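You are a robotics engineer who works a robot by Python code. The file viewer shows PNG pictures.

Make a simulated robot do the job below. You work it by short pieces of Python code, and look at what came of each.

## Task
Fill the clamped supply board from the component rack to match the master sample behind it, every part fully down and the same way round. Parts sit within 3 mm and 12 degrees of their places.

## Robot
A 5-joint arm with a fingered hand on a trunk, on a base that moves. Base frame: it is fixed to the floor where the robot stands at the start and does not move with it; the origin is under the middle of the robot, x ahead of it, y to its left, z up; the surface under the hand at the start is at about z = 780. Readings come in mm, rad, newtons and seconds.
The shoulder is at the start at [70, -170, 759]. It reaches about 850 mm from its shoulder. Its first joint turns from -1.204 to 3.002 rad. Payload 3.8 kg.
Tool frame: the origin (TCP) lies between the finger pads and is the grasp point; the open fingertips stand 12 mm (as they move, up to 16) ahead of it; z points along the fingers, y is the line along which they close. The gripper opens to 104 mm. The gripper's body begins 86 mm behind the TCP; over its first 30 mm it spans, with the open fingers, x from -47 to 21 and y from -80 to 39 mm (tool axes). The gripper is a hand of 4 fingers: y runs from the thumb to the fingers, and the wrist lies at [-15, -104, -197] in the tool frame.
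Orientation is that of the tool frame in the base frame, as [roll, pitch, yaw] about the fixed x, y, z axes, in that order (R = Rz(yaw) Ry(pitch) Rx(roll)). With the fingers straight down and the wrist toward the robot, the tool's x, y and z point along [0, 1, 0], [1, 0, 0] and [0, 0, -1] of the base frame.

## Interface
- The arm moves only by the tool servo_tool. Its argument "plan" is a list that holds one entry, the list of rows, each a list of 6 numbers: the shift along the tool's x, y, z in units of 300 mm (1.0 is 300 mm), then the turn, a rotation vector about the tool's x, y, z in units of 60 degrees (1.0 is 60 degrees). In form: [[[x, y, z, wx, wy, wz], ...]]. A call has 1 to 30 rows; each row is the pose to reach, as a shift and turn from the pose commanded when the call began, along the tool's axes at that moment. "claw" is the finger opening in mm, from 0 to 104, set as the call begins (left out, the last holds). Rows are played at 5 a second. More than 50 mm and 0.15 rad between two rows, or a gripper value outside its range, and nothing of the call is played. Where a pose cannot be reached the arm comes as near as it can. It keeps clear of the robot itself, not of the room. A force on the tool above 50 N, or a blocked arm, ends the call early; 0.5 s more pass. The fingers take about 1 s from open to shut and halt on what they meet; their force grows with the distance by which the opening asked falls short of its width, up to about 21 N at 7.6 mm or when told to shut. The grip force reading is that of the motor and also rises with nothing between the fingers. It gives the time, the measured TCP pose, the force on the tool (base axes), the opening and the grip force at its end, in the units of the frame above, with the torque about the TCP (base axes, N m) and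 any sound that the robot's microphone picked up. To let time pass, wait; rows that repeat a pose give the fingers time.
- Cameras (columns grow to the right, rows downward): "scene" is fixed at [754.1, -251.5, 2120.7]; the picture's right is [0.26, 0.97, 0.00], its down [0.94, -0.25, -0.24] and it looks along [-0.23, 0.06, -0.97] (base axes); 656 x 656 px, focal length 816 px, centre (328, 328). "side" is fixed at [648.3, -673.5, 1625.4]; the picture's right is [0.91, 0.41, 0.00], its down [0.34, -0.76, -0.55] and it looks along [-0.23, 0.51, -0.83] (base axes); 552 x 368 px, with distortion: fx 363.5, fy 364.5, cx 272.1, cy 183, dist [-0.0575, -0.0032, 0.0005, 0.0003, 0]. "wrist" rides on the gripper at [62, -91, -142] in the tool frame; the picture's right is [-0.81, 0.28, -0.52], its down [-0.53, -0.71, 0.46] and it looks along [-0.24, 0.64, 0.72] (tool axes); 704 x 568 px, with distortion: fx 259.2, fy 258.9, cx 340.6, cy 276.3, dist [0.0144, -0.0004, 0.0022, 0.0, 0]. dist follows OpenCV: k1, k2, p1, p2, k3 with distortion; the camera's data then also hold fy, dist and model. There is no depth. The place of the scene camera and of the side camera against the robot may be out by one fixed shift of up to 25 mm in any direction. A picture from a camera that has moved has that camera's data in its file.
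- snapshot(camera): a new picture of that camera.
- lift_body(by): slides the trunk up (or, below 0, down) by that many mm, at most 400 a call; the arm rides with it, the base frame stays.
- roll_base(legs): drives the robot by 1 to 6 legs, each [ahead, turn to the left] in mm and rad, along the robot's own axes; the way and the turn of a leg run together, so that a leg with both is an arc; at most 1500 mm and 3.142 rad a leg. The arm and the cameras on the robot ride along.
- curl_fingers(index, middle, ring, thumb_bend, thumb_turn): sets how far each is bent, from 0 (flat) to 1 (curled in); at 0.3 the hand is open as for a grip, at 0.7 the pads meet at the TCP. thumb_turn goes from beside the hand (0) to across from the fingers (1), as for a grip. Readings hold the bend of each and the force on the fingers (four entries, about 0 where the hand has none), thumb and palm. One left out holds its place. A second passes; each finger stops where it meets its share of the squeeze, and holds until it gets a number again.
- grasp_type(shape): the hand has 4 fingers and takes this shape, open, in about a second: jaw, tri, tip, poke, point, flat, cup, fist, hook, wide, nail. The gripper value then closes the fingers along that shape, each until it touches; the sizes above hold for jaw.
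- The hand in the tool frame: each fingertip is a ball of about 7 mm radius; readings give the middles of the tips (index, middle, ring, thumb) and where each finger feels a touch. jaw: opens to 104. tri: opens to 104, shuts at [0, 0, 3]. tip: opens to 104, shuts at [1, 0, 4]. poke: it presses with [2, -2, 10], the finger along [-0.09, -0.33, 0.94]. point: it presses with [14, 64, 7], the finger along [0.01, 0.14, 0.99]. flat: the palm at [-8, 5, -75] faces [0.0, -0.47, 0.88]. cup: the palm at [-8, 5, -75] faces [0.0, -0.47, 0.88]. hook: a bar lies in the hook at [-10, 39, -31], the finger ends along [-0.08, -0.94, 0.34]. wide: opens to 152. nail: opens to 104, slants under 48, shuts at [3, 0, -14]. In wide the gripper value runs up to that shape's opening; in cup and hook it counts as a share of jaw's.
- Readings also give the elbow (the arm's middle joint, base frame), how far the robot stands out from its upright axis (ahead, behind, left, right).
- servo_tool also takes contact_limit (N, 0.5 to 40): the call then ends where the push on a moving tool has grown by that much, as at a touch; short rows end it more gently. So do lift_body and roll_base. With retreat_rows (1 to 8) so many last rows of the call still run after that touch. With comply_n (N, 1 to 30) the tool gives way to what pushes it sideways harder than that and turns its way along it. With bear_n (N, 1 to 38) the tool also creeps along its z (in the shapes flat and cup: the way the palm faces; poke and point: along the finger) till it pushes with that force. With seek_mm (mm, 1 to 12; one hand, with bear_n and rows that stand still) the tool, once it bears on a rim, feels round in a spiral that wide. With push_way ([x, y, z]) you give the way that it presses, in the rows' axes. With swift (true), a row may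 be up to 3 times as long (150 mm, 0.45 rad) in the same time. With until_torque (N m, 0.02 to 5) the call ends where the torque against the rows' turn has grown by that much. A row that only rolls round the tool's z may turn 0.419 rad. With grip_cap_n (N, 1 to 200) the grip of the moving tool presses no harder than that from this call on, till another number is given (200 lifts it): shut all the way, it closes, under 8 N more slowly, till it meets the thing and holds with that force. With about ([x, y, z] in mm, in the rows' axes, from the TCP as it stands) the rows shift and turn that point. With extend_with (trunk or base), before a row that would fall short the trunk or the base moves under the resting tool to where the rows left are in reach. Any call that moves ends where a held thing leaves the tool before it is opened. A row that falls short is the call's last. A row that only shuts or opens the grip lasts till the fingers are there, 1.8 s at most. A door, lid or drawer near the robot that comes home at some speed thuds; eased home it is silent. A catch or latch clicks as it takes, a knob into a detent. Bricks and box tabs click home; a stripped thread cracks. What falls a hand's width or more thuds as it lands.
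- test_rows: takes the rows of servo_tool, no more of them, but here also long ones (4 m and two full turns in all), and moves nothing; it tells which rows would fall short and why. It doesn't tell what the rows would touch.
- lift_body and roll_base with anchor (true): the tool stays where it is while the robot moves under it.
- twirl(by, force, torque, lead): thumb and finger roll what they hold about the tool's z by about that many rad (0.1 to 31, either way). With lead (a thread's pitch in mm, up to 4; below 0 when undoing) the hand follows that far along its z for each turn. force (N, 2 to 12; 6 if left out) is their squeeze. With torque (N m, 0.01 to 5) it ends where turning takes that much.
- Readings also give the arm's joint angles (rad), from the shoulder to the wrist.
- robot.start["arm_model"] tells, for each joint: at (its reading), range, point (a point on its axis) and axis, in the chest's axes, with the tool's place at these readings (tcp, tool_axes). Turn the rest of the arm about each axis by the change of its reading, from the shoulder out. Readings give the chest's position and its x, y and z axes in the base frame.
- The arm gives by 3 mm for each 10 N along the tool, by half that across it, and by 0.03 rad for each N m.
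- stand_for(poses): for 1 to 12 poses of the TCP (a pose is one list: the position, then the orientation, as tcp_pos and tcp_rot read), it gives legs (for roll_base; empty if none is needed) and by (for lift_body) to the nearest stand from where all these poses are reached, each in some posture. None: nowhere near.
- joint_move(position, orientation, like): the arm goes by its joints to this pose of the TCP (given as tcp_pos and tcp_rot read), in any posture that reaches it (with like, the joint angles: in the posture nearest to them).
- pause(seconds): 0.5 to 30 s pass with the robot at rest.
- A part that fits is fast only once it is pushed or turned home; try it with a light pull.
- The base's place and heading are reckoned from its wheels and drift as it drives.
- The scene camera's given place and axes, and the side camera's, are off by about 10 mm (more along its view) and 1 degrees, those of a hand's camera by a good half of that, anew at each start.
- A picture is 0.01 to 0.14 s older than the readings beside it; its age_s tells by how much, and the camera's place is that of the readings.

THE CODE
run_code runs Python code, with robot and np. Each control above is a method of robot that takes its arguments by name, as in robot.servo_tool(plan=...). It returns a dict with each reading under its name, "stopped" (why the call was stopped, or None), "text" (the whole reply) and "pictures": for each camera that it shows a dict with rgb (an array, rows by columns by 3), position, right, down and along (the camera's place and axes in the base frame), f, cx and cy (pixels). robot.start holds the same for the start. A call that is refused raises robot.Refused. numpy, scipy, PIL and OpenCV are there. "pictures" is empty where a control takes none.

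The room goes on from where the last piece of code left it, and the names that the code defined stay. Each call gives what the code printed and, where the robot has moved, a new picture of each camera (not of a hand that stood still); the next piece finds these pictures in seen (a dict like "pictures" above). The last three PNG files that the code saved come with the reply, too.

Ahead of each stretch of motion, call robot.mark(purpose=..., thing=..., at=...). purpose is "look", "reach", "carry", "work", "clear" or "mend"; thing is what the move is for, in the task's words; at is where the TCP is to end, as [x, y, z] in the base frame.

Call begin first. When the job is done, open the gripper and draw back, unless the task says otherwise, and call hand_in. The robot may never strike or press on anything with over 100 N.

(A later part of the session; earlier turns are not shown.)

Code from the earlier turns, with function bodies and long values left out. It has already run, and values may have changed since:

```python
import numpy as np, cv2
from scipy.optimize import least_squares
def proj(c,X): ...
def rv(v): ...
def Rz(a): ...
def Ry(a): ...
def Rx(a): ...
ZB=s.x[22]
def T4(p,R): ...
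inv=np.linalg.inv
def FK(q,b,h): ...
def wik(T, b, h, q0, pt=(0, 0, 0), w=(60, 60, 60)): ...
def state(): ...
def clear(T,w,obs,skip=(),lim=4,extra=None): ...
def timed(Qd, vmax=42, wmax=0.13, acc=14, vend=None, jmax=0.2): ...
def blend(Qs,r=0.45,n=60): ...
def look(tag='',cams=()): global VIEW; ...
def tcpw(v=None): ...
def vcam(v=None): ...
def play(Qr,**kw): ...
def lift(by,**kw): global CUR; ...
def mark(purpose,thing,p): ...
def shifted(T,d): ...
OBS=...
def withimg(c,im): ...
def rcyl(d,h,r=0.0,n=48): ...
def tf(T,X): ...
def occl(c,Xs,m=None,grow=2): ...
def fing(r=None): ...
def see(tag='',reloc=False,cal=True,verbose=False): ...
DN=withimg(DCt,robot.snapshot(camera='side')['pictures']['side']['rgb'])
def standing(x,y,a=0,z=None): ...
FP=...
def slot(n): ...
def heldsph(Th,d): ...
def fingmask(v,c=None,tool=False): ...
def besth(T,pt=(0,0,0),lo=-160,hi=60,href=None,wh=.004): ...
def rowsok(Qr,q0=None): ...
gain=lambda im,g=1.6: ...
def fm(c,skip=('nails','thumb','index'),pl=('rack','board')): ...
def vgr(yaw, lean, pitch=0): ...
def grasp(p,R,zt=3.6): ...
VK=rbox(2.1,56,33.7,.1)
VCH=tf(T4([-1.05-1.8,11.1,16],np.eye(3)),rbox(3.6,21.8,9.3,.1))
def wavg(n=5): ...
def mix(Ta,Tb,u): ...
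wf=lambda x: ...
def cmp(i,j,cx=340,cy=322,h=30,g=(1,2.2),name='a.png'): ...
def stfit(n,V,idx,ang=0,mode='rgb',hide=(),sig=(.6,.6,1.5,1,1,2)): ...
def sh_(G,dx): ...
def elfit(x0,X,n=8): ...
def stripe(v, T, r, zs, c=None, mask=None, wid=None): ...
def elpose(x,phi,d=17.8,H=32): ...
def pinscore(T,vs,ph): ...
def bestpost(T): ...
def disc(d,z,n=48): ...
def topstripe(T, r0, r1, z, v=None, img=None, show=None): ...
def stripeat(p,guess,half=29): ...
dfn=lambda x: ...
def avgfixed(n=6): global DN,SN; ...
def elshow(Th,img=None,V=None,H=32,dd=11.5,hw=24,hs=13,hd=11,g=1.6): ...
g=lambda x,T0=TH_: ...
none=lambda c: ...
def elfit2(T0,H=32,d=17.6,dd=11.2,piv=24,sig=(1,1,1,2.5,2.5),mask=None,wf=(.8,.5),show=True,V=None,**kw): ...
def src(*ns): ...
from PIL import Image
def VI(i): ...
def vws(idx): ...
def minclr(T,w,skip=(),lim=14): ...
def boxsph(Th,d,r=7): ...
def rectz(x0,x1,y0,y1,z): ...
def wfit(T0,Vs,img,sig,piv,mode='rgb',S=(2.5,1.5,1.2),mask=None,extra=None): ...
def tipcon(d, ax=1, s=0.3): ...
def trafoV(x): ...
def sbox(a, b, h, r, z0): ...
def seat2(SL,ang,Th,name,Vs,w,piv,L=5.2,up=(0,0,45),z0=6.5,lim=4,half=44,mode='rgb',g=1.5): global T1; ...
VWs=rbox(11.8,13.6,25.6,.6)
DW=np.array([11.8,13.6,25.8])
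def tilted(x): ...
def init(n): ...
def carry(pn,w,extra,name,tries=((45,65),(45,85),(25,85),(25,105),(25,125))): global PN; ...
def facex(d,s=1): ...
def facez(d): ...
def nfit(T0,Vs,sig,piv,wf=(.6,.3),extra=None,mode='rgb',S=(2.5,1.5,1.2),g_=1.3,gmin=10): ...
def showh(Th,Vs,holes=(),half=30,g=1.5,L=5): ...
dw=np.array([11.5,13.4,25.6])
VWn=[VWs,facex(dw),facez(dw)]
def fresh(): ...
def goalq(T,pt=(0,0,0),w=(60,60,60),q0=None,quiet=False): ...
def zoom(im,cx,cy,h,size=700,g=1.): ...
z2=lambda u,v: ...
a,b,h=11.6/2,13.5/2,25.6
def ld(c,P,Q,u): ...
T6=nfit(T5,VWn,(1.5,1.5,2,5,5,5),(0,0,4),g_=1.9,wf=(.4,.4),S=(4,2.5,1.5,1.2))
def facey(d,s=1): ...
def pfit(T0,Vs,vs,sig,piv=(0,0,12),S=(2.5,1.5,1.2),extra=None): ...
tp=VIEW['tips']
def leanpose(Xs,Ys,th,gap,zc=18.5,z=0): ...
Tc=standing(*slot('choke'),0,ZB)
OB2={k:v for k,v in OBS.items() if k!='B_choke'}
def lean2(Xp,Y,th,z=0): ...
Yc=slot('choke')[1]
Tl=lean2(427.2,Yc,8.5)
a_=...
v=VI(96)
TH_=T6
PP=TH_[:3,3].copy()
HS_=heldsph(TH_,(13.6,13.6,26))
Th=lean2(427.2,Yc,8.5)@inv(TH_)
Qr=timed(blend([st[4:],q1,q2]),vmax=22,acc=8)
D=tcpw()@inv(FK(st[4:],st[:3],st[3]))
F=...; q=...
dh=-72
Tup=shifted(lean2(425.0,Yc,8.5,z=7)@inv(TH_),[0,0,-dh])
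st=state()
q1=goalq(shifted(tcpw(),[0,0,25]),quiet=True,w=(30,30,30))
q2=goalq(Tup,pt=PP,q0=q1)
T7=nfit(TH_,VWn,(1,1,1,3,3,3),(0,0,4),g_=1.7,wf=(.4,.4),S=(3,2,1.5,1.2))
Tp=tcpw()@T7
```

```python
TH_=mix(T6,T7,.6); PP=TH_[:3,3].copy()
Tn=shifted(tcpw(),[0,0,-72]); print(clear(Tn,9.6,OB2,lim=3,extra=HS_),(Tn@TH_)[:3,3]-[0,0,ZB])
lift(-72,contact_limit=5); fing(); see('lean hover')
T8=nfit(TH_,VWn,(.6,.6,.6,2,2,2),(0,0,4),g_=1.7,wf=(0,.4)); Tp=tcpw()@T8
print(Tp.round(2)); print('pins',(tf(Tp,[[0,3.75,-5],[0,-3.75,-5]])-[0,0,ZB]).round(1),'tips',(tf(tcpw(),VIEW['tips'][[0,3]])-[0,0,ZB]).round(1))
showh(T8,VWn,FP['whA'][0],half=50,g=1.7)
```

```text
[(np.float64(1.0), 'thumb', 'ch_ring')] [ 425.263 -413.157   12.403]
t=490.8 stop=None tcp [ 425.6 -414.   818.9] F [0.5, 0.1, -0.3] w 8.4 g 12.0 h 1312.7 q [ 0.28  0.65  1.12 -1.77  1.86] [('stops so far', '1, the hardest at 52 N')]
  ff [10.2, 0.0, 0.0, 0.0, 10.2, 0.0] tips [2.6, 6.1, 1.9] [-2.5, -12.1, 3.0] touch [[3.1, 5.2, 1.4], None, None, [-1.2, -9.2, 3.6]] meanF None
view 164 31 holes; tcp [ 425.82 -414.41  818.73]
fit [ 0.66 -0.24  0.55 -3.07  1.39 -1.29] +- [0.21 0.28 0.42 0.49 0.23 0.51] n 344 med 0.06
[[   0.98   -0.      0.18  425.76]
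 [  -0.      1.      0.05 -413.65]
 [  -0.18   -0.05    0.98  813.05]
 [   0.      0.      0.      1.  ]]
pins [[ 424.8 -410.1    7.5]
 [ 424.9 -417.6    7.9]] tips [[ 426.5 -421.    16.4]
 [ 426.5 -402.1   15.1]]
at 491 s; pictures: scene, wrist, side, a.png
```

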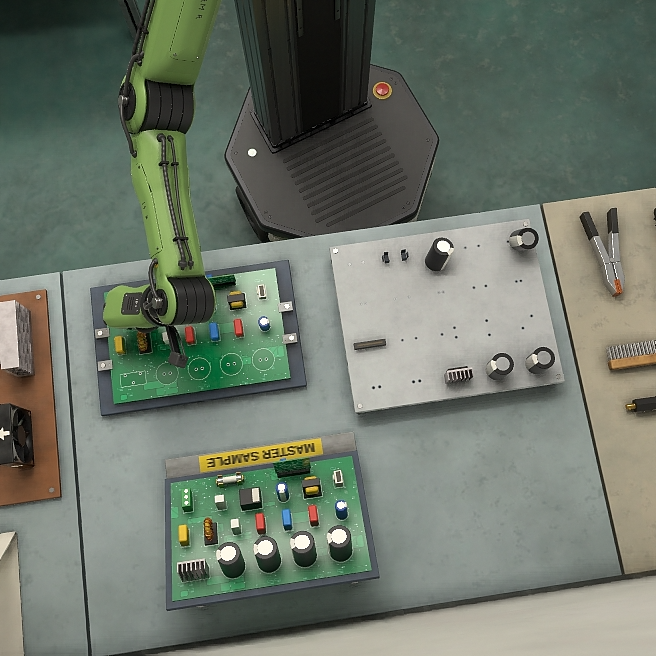

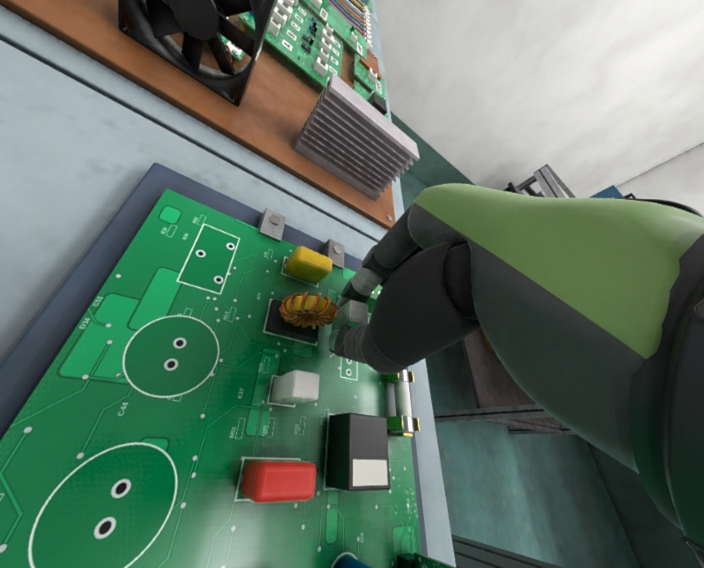

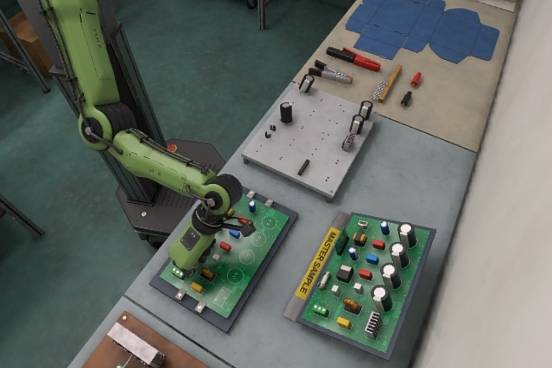

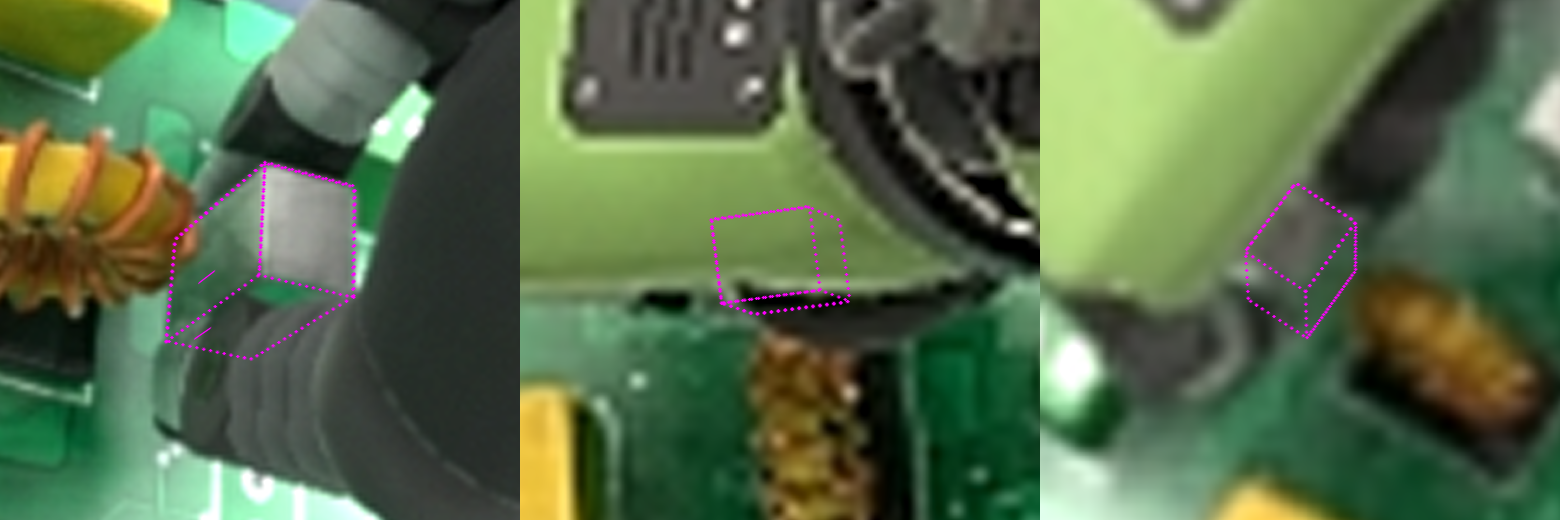

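```python
TH_=mix(TH_,T8,.7); PP=tf(TH_,[0,0,-5])[0]
Ta=lean2(427.7,Yc,8.5,z=3.5)@inv(TH_); Tb_=lean2(427.8,Yc,8.5,z=-1.5)@inv(TH_)
Tact=Tb_@T4([-2.5,0,0],np.eye(3)); print([c for c in fm(clear(shifted(Tact,[0,0,1.5]),10,OB2,lim=6)) if c[1]=='thumb'])
st=state(); q1=goalq(Ta,pt=PP); q2=goalq(Tb_,pt=PP,q0=q1)
Qr=np.r_[timed(blend([st[4:],q1]),vmax=2.5,acc=2),timed(blend([q1,q2]),vmax=.6,acc=1)]
F0=FK(st[4:],st[:3],st[3])[:3,3]; print(len(Qr),(FK(q2,st[:3],st[3])[:3,3]-F0).round(1)); assert np.linalg.norm(FK(q2,st[:3],st[3])[:3,3]-F0)<12
play(Qr,contact_limit=2.5); fing(); see('lean touch')
T8=nfit(TH_,VWn,(.6,.6,.6,2,2,2),(0,0,4),g_=1.7,wf=(0,.4)); Tp=tcpw()@T8
print(Tp.round(2)); print('pins',(tf(Tp,[[0,3.75,-5],[0,-3.75,-5]])-[0,0,ZB]).round(1),'tips',(tf(tcpw(),VIEW['tips'][[0,3]])-[0,0,ZB]).round(1))
showh(T8,VWn,FP['whA'][0],half=50,g=1.7)
```

```text
[(0.7, 'thumb', 'ch_plate'), (2.7, 'thumb', 'ch_ring')]
goal err [ 0.  0. -0.] deg [-1.4  0.6 -0. ] q [ 0.29  0.64  1.1  -1.75  1.88]
goal err [ 0.  0. -0.] deg [-1.2  0.5 -0. ] q [ 0.29  0.64  1.09 -1.73  1.88]
13 [ 2.9  1.3 -9.1]
t=493.3 stop=stopped in row 10: the force on the tool changed by as much as was asked; the commanded pose now lies on the row's line, as far along as the tool got tcp [ 429.1 -413.3  811.8] F [-0.2, -0.3, 0.8] w 8.4 g 12.4 h 1312.7 q [ 0.3   0.64  1.09 -1.74  1.87] [('stops so far', '1, the hardest at 52 N'), ('stopped in row 10', "the force on the tool changed by as much as was asked; the commanded pose now lies on the row's line, as far along as the tool got")]
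  ff [10.2, 0.1, 0.0, 0.0, 11.4, 0.0] tips [2.6, 6.1, 1.9] [-2.5, -12.1, 3.0] touch [[3.0, 4.5, 1.7], None, None, [-1.0, -8.8, 3.0]] meanF None
view 165 31 holes; tcp [ 428.87 -412.5   812.32]
fit [ 0.3  -0.14 -0.04 -0.5  -1.58  1.75] +- [0.19 0.28 0.42 0.52 0.24 0.54] n 325 med 0.03
[[   0.99   -0.03    0.13  429.09]
 [   0.03    1.      0.03 -411.72]
 [  -0.13   -0.02    0.99  806.42]
 [   0.      0.      0.      1.  ]]
pins [[ 428.3 -408.1    1. ]
 [ 428.5 -415.6    1.1]] tips [[ 429.5 -419.1   10. ]
 [ 429.7 -400.2    8.9]]
at 493 s; pictures: scene, wrist, side, a.png
```

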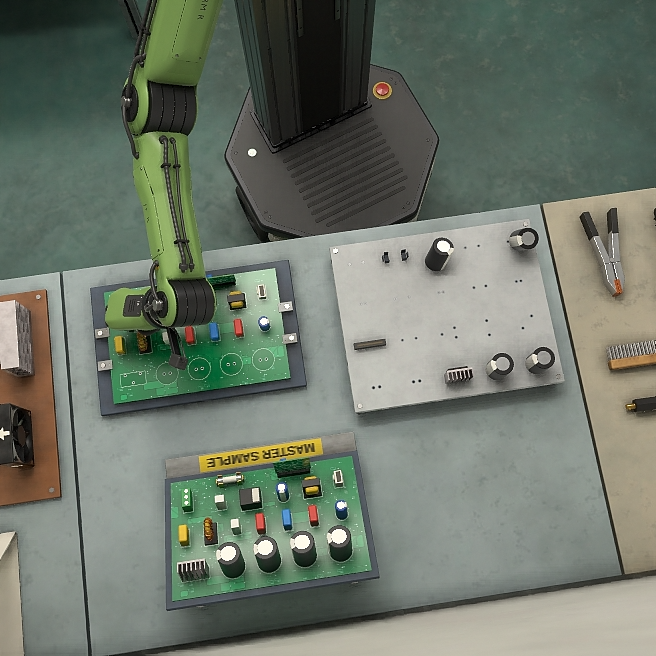

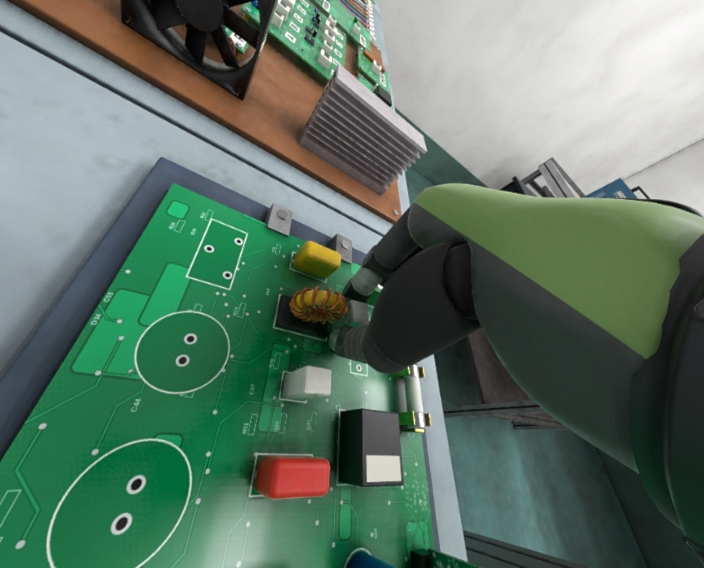

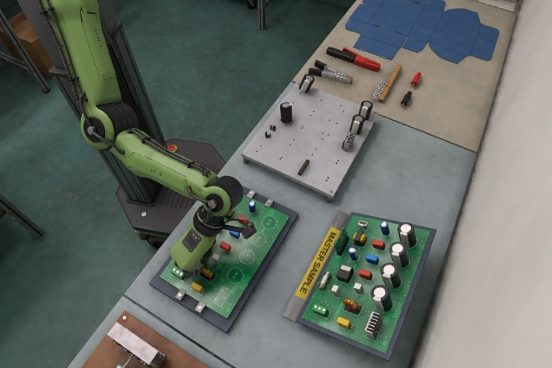

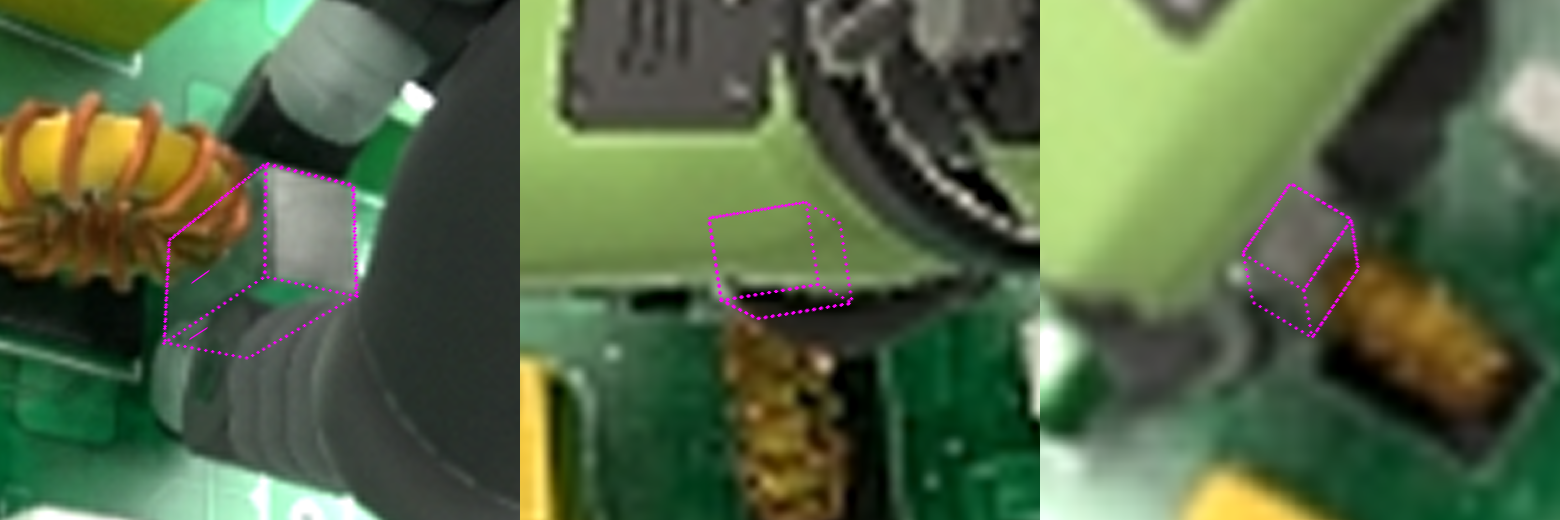

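```python
play(np.repeat([state()[4:]],5,0),grip_cap_n=2); fing(); see('eased grip')
T9=nfit(T8,VWn,(.8,1.2,.8,3,3,4),(0,0,4),g_=1.7,wf=(0,.4)); Tp=tcpw()@T9
print(Tp.round(2)); print('pins',(tf(Tp,[[0,3.75,-5],[0,-3.75,-5]])-[0,0,ZB]).round(1),'tips',(tf(tcpw(),VIEW['tips'][[0,3]])-[0,0,ZB]).round(1),tf(inv(T9),VIEW['tips'][[0,3]]).round(1))
showh(T9,VWn,FP['whA'][0],half=44,g=1.7)
```

```text
t=494.8 stop=None tcp [ 429.3 -413.2  811.5] F [-0.6, 0.0, 1.3] w 8.4 g 1.9 h 1312.7 q [ 0.29  0.64  1.09 -1.74  1.87] [('stops so far', '1, the hardest at 52 N')]
  ff [1.5, 0.0, 0.1, 0.0, 3.4, 0.0] tips [0.9, 8.9, 3.3] [-0.7, -12.1, 2.0] touch [[0.9, 5.4, 3.4], None, None, [1.1, -12.9, 7.5]] meanF [-0.2, 0.43, 1.59]
view 166 30 holes; tcp [ 428.17 -413.22  812.64]
fit [-0.2   1.05  0.1   5.96 -0.53  1.58] +- [0.29 0.34 0.59 0.82 0.38 1.3 ] n 303 med 0.03
[[   0.99   -0.05    0.13  428.19]
 [   0.05    1.     -0.07 -410.99]
 [  -0.13    0.08    0.99  806.84]
 [   0.      0.      0.      1.  ]]
pins [[ 427.4 -406.9    1.8]
 [ 427.7 -414.4    1.2]] tips [[ 426.3 -422.     9. ]
 [ 430.8 -401.4   10.1]] [[ -2.8 -10.7   3.2]
 [  2.7   9.7   3.2]]
at 495 s; pictures: scene, wrist, side, a.png
```

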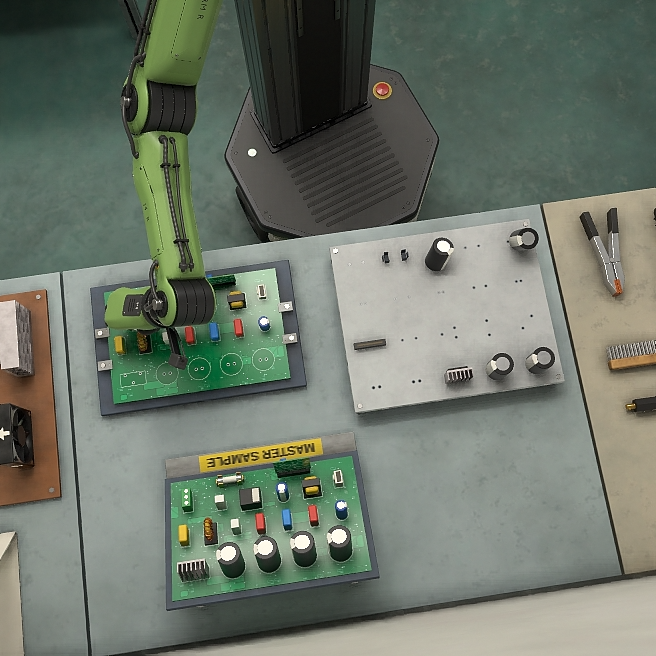

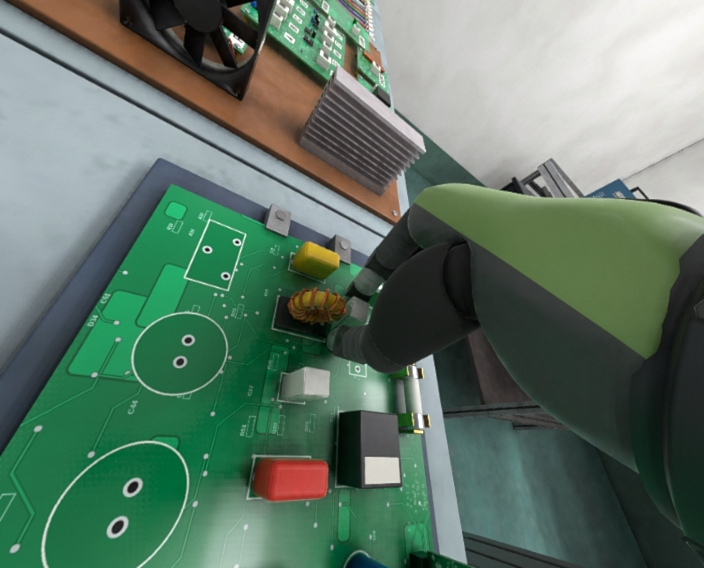

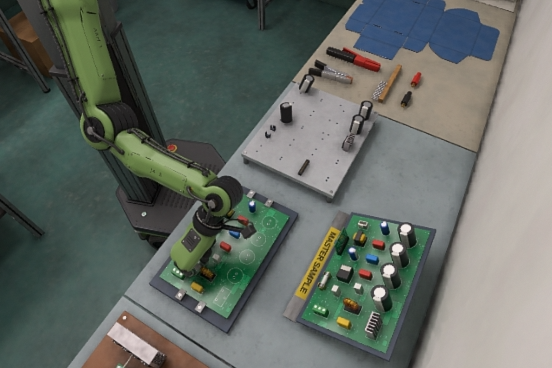

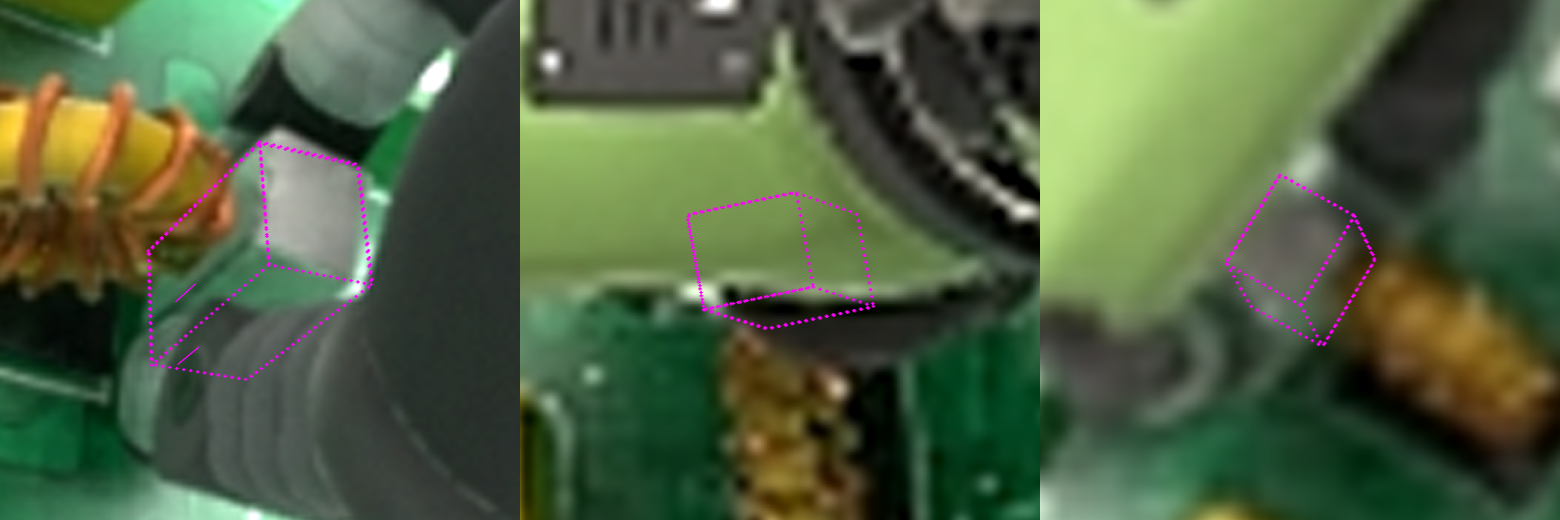

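```python
avgfixed(10); wi=wavg(8); Image.fromarray(zoom(wi,348,320,45,1000,2.3)).save('a.png')
X=tcpw()[:3,3]+[0,0,10]; ud=proj(DN,X)[0]; Image.fromarray(zoom(DN['rgb'],*ud,16,800,2.0)).save('b.png'); print(ud)
```

```text
[196.79  266.688]
at 495 s; pictures: a.png, b.png
```

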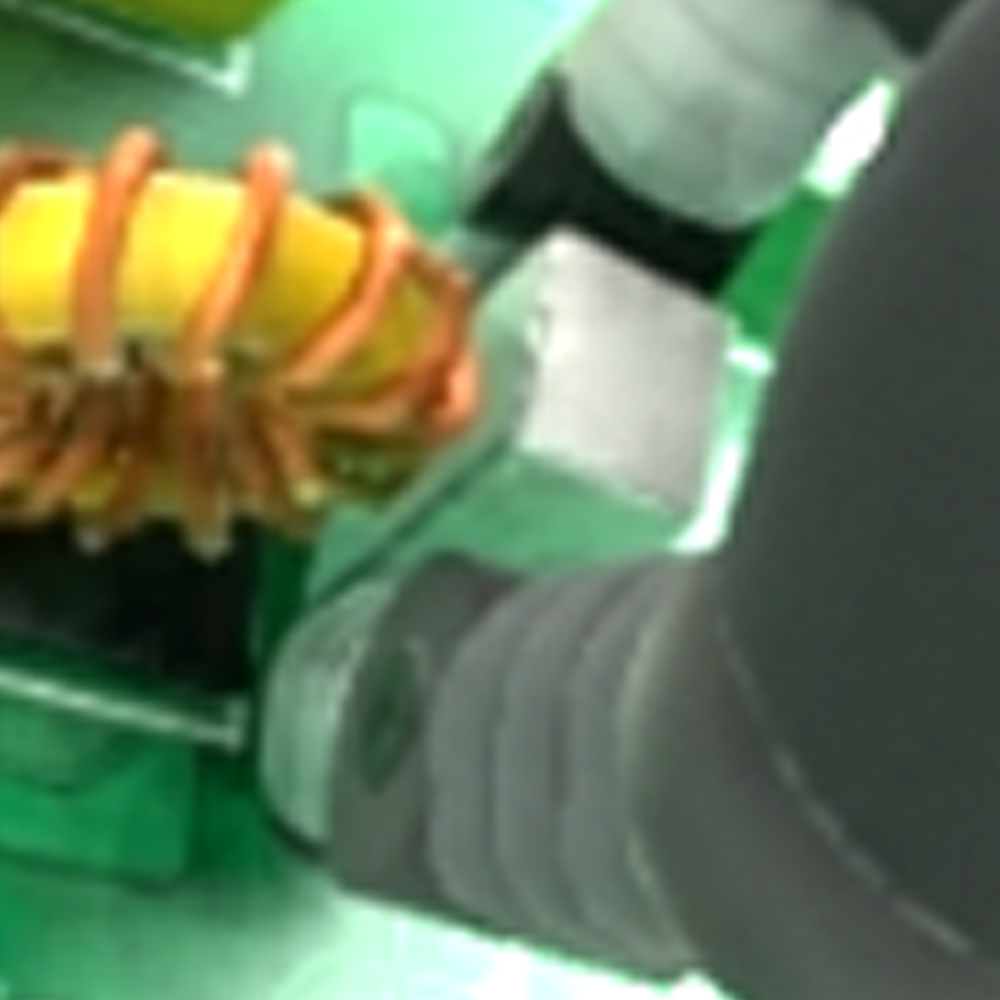

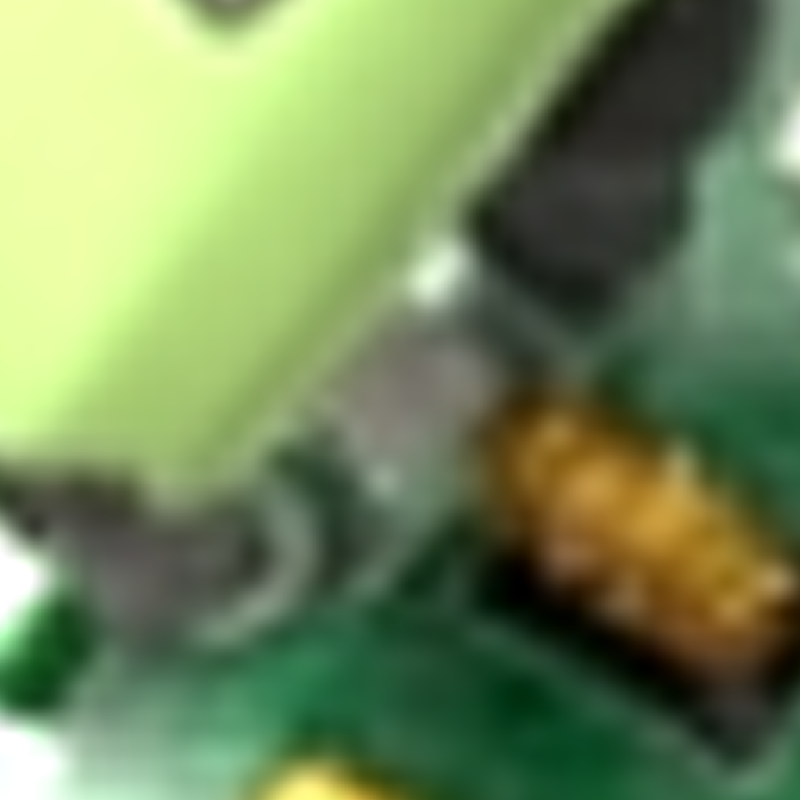

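```python
cw=withimg(vcam(),wi); z2=lambda u,v:np.array([348+(u-500)*.09,320+(v-500)*.09])
def TX(x): return T4([x[0],x[1],ZB+x[2]],rv(np.radians([x[3],x[4],0]))@Rz(np.radians(x[5])))
def f(x):
    T=TX(x); A,B,A2,B2,A0,A20=tf(T,[[a,-b,h],[-a,-b,h],[a,b,h],[-a,b,h],[a,-b,0],[a,b,0]]); C=tf(T,[0,0,h])
    r=[*(proj(cw,A)[0]-z2(558,226))/.4,*(proj(cw,B)[0]-z2(735,312))/.5,*(proj(cw,A2)[0]-z2(517,443))/.3,*(proj(cw,B2)[0]-z2(693,520))/.4,ld(cw,A2,A20,z2(345,580))/.3,ld(cw,A,A0,z2(485,298))/.4,*(proj(cw,A20)[0]-z2(305,610))/1.]
    r+=list((proj(DN,C)[0]-(ud+(np.array([405,395])-400)*32/800))/.7); r.append((tf(T,[[0,3.75,-5],[0,-3.75,-5]])[:,2].min()-ZB-.3)/.7)
    return np.array(r)
s=least_squares(f,[428,-412,5.5,3,8,-15]); print(s.cost,s.x.round(1))
T9=nfit(inv(tcpw())@TX(s.x),VWn,(.5,.5,.5,2,2,2),(0,0,12),g_=1.9,wf=(0,.3),S=(1.5,1.2)); Tp=tcpw()@T9
print(Tp.round(2)); print('pins',(tf(Tp,[[0,3.75,-5],[0,-3.75,-5]])-[0,0,ZB]).round(1),'com',(tf(Tp,[0,0,12.5])-[0,0,ZB]).round(1),'tips',tf(inv(T9),VIEW['tips'][[0,3]]).round(1))
print('face +x pts at z~20',(tf(Tp,[[a,-b,15],[a,0,15],[a,b,15],[a,-b,h],[a,b,h]])-[0,0,ZB]).round(1))
showh(T9,VWn,FP['whA'][0],half=44,g=1.9)
```

```text
7.595655525121016 [ 426.6 -414.1    4.7    1.5    8.1  -10.8]
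fit [ 0.19  0.2   0.42 -0.22 -1.61  0.76] +- [0.15 0.29 0.38 0.85 0.24 0.55] n 334 med 0.04
[[   0.98    0.17    0.11  427.21]
 [  -0.17    0.98   -0.02 -414.  ]
 [  -0.12   -0.      0.99  805.42]
 [   0.      0.      0.      1.  ]]
pins [[ 427.3 -410.2    0. ]
 [ 426.  -417.6    0.1]] com [[ 428.6 -414.2   17.4]] tips [[ 0.  -8.1  4. ]
 [ 0.7 13.   5.2]]
face +x pts at z~20 [[ 433.4 -421.9   19.3]
 [ 434.6 -415.3   19.2]
 [ 435.8 -408.6   19.2]
 [ 434.6 -422.1   29.8]
 [ 437.  -408.8   29.8]]
at 495 s; pictures: a.png
```

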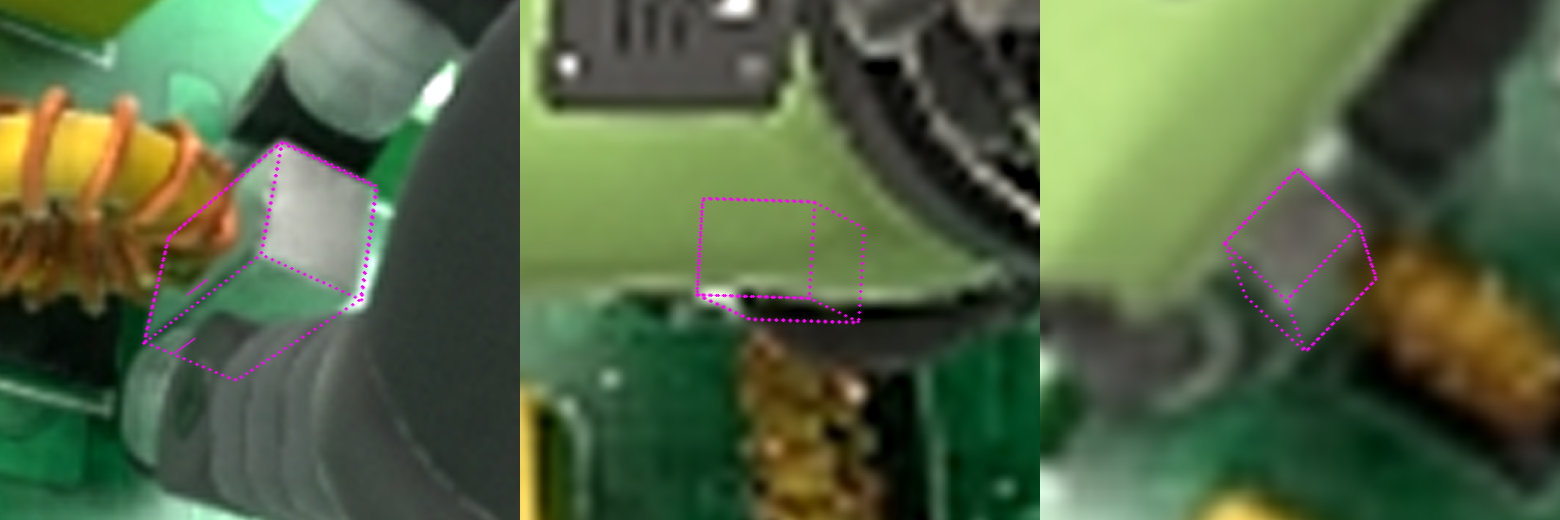

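```python
st=state(); q1=goalq(shifted(tcpw(),[0,0,2.5]),quiet=True,pt=(0,0,3.6))
play(np.r_[np.repeat([st[4:]],3,0),timed(blend([st[4:],q1]),vmax=1.5,acc=2)],claw=25); fing(); see('leaning')
avgfixed(10); wi=wavg(8); Image.fromarray(zoom(wi,348,320,45,1000,2.0)).save('a.png')
ud=proj(DN,[428,-413,ZB+20])[0]; Image.fromarray(zoom(DN['rgb'],*ud,16,700,2.0)).save('b.png')
```

```text
t=497.3 stop=None tcp [ 429.  -413.2  814.4] F [0.4, 0.4, -0.6] w 25.2 g 0.0 h 1312.7 q [ 0.29  0.64  1.1  -1.75  1.87] [('stops so far', '1, the hardest at 52 N')]
  ff [0.1, 0.0, 0.1, 0.0, 0.0, 0.0] tips [0.2, 19.5, 3.5] [-0.4, -21.2, 3.1] touch None meanF None
view 167 29 holes; tcp [ 428.55 -413.39  814.71]
at 497 s; pictures: scene, wrist, side, a.png, b.png
```

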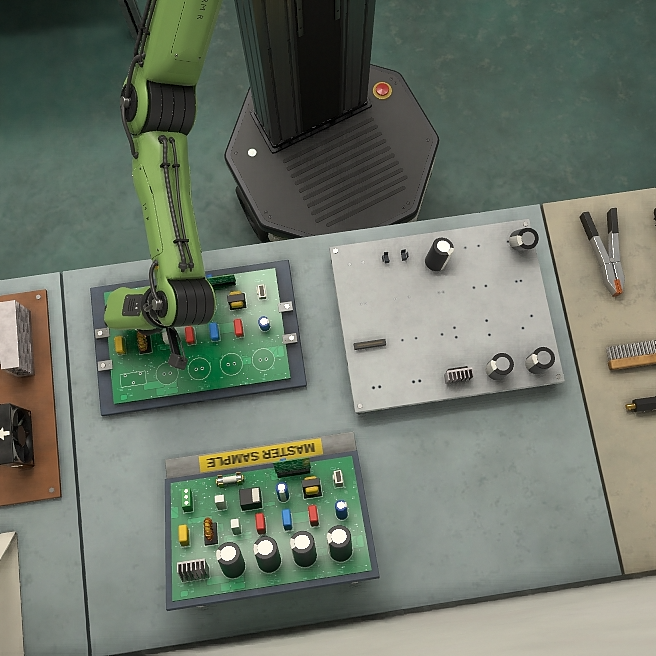

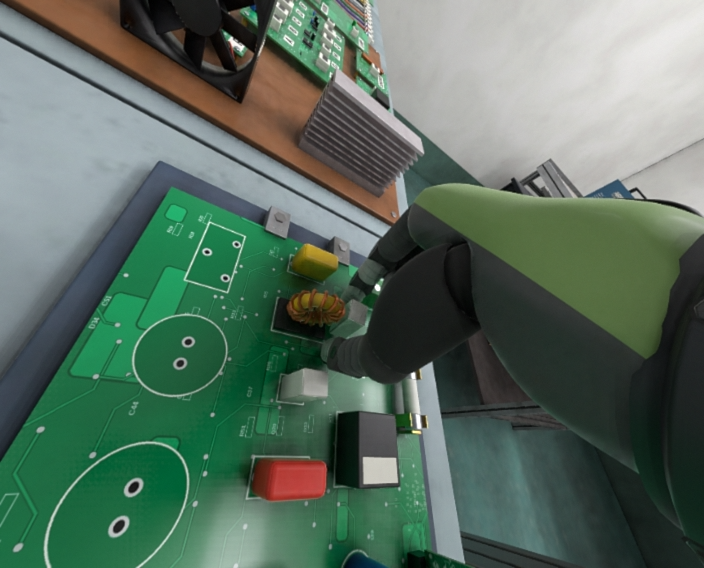

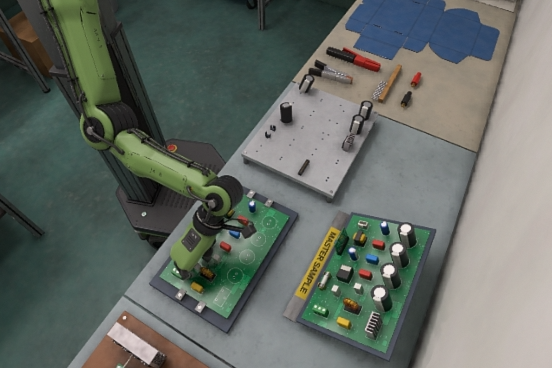

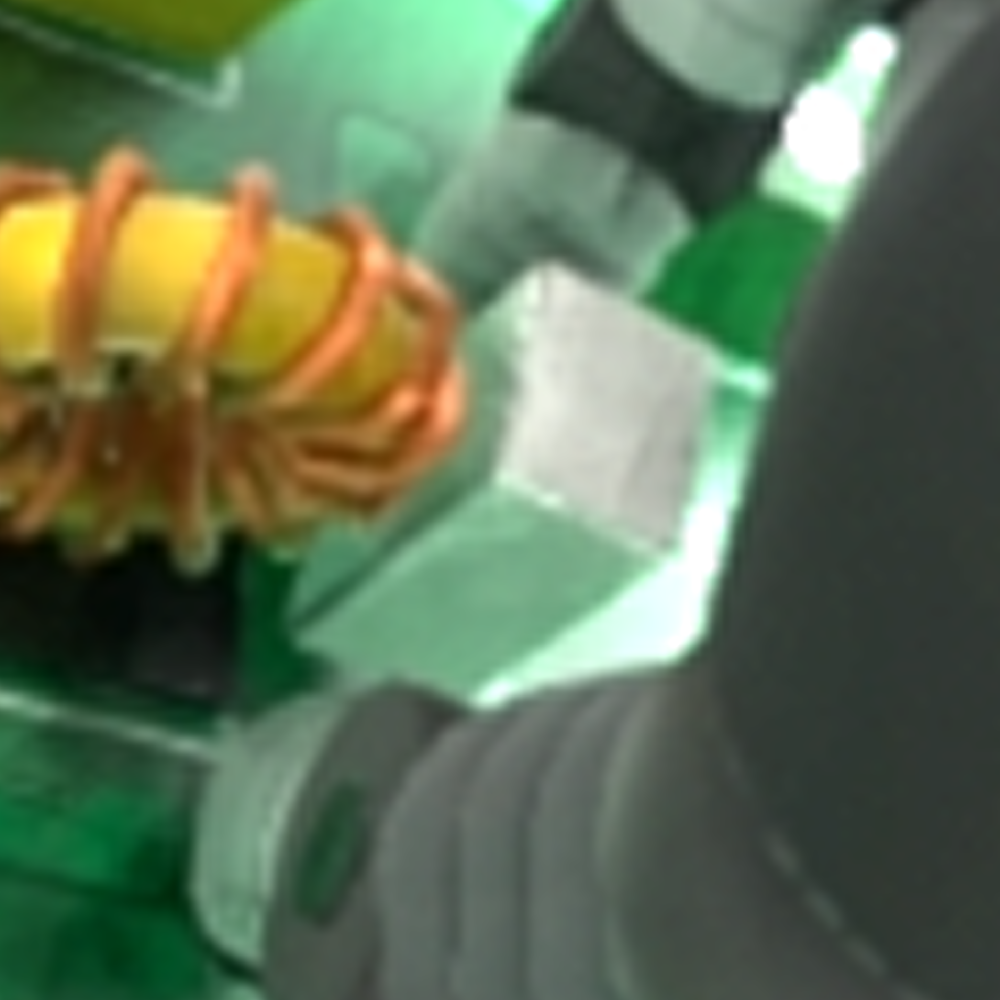

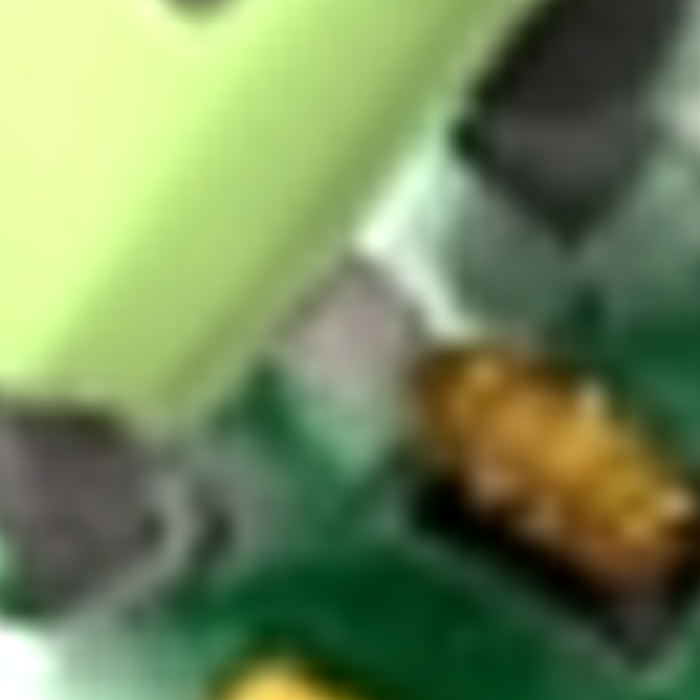

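```python
Tprev=tcpw(VI(166))@T9
def facepts(): return [VWs,facex(dw),facez(dw),facey(dw)]
pinz=lambda T:np.repeat((tf(T,[[0,3.75,-5],[0,-3.75,-5]])[:,2]-ZB)/.3/3,9)
mk_=occl(vcam(),[tf(OB2['ch_ring'][1],rcyl(33,12))],fingmask(VIEW),1)
TL_=pfit(Tprev,facepts(),[(withimg(vcam(),gain(wi,1.9)),mk_,1)],(1.5,1.5,1,3,3,4),S=(3,2,1.5,1.2),extra=pinz)
print(TL_.round(2)); showh(inv(tcpw())@TL_,facepts(),FP['whA'][0],half=40,g=1.8)
OB3=dict(OBS); OB3['B_choke']=('b',Tc,np.array([32,20,35.])); OB3['part']=('b',TL_,DW); st=state(); best=[]
for l in (0,-5,-10,-14):
  for o in (-1,-2):
    G=grasp([o,0,19.5],vgr(270,l,0)); Tg=TL_@G; q,e,a_=wik(Tg,st[:3],st[3],st[4:],pt=(0,0,3.6)); Tp_=standing(*slot('whA'),0,ZB)@G; qp,e,ap=wik(Tp_,st[:3],st[3],q,pt=(0,0,3.6))
    print(l,o,'tool z',Tg[:3,2].round(2),'res',a_.round(1),q.round(2),[fm(clear(Tg,w,OB3,('part',),lim=8))[:1] for w in (10,25)],'place res',ap.round(1),fm(clear(Tp_,18,OBS,lim=8))[:1])
```

```text
fit [ 0.04  1.2   0.44 -1.04  1.74  0.29] +- [0.15 0.18 0.28 0.29 0.35 0.52] n 337 med 0.03
[[   0.97    0.17    0.15  427.12]
 [  -0.17    0.99   -0.01 -412.98]
 [  -0.15   -0.02    0.99  805.91]
 [   0.      0.      0.      1.  ]]
0 -1 tool z [-0.15  0.01 -0.99] res [ 0.3 -0.1  0. ] [ 0.31  0.66  1.11 -1.78  1.71] [[(-2.0, 'thumb', 'B_choke')], [(2.2, 'thumb', 'B_choke')]] place res [-2.8  0.3 -0.2] [(4.3, 'thumb', 'B_relay')]
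0 -2 tool z [-0.15  0.01 -0.99] res [ 0.2 -0.1  0. ] [ 0.31  0.66  1.12 -1.78  1.71] [[(-1.1, 'thumb', 'B_choke')], [(2.8, 'thumb', 'B_choke')]] place res [-2.9  0.3 -0.2] [(4.3, 'thumb', 'B_relay')]
-5 -1 tool z [-0.06 -0.01 -1.  ] res [-0.8  0.3 -0. ] [ 0.24  0.66  1.21 -1.76  1.79] [[(-1.6, 'thumb', 'B_choke')], [(2.2, 'thumb', 'B_choke')]] place res [-3.  -0.  -0.2] [(4.3, 'thumb', 'B_relay')]
-5 -2 tool z [-0.06 -0.01 -1.  ] res [-0.9  0.3 -0. ] [ 0.24  0.66  1.21 -1.76  1.79] [[(-0.7, 'thumb', 'B_choke')], [(2.9, 'thumb', 'B_choke')]] place res [-3.1 -0.  -0.2] [(4.3, 'thumb', 'B_relay')]
-10 -1 tool z [ 0.02 -0.02 -1.  ] res [-1.5  0.4 -0.1] [ 0.17  0.67  1.3  -1.73  1.88] [[(-1.5, 'thumb', 'B_choke')], [(2.2, 'thumb', 'B_choke')]] place res [-2.7 -0.3 -0.3] [(4.2, 'thumb', 'B_relay')]
-10 -2 tool z [ 0.02 -0.02 -1.  ] res [-1.5  0.4 -0.1] [ 0.17  0.67  1.3  -1.73  1.88] [[(-0.5, 'thumb', 'B_choke')], [(2.9, 'thumb', 'B_choke')]] place res [-2.8 -0.3 -0.3] [(4.2, 'thumb', 'B_relay')]
-14 -1 tool z [ 0.09 -0.04 -1.  ] res [-1.6  0.3 -0.1] [ 0.12  0.68  1.36 -1.7   1.95] [[(-1.4, 'thumb', 'B_choke')], [(2.3, 'thumb', 'B_choke')]] place res [-2.1 -0.4 -0.3] [(4.0, 'thumb', 'B_relay')]
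-14 -2 tool z [ 0.09 -0.04 -1.  ] res [-1.7  0.3 -0.1] [ 0.11  0.68  1.36 -1.7   1.95] [[(-0.4, 'thumb', 'B_choke')], [(2.9, 'thumb', 'B_choke')]] place res [-2.1 -0.4 -0.3] [(4.0, 'thumb', 'B_relay')]
at 497 s; pictures: a.png
```

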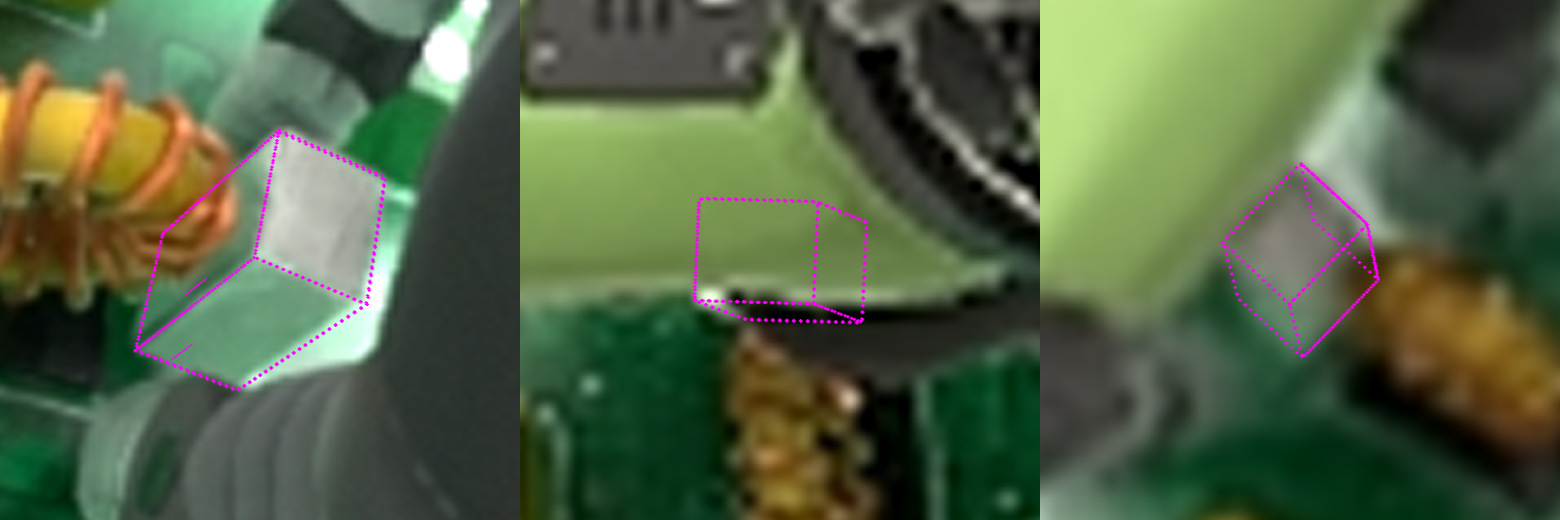

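```python
G=grasp([-1.8,0,19.5],vgr(274,-7,0)); Tg=TL_@G; mark('mend','white capacitor',Tg[:3,3])
OB3['B_choke']=('b',Tc,np.array([30.5,20,35.]))
st=state(); q1=goalq(Tg,pt=(0,0,3.6)); Qr=timed(blend([st[4:],q1]),vmax=4,acc=2,vend=1.2); D=tcpw()@inv(FK(st[4:],st[:3],st[3]))
cl=[fm(clear(D@FK(q,st[:3],st[3]),26,OB3,lim=6))[:2] for q in Qr]; print(cl); assert min([c_[0][0] for c_ in cl if c_]+[9])>1
play(Qr,contact_limit=3); fing(); see('regrip pose')
wi=wavg(5); mk_=occl(vcam(),[tf(OB2['ch_ring'][1],rcyl(33,12))],fingmask(VIEW),1)
TL2=pfit(TL_,facepts(),[(withimg(vcam(),gain(wi,1.9)),mk_,1)],(.7,.7,.3,1.5,1.5,2),extra=pinz)
print('tips in part',tf(inv(TL2),VIEW['tips'][[0,3]]).round(1)); showh(inv(tcpw())@TL2,facepts(),half=40,g=1.8)
```

```text
goal err [ 0.  0. -0.] deg [-1.9  0.5 -0.1] q [ 0.18  0.68  1.29 -1.73  1.78]
[[(1.2, 'thumb', 'B_choke'), (3.2, 'thumb', 'B_whB')], [(1.2, 'thumb', 'B_choke'), (4.3, 'thumb', 'B_whB')], [(1.6, 'thumb', 'B_choke'), (4.5, 'thumb', 'part')], [(2.6, 'thumb', 'B_choke'), (4.8, 'thumb', 'part')], [(3.5, 'thumb', 'B_choke'), (5.2, 'thumb', 'part')], [(4.2, 'thumb', 'B_choke'), (5.5, 'thumb', 'part')], [(4.4, 'thumb', 'B_choke'), (5.6, 'thumb', 'part')]]
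t=499.1 stop=None tcp [ 427.1 -412.5  828.6] F [0.4, -0.2, -0.4] w 25.2 g 0.1 h 1312.7 q [ 0.18  0.67  1.29 -1.73  1.78] [('stops so far', '1, the hardest at 52 N')]
  ff [0.0, 0.0, 0.1, 0.1, 0.0, 0.0] tips [0.2, 19.5, 3.5] [-0.4, -21.2, 3.1] touch None meanF None
view 168 30 holes; tcp [ 428.06 -412.09  828.54]
fit [ 0.22 -0.   -0.    0.52 -2.41 -1.33] +- [0.08 0.14 0.19 0.29 0.33 0.41] n 367 med 0.03
tips in part [[-416.4  353.9 -845.6]
 [-409.2  313.8 -845.8]]
at 499 s; pictures: scene, wrist, side, a.png
```

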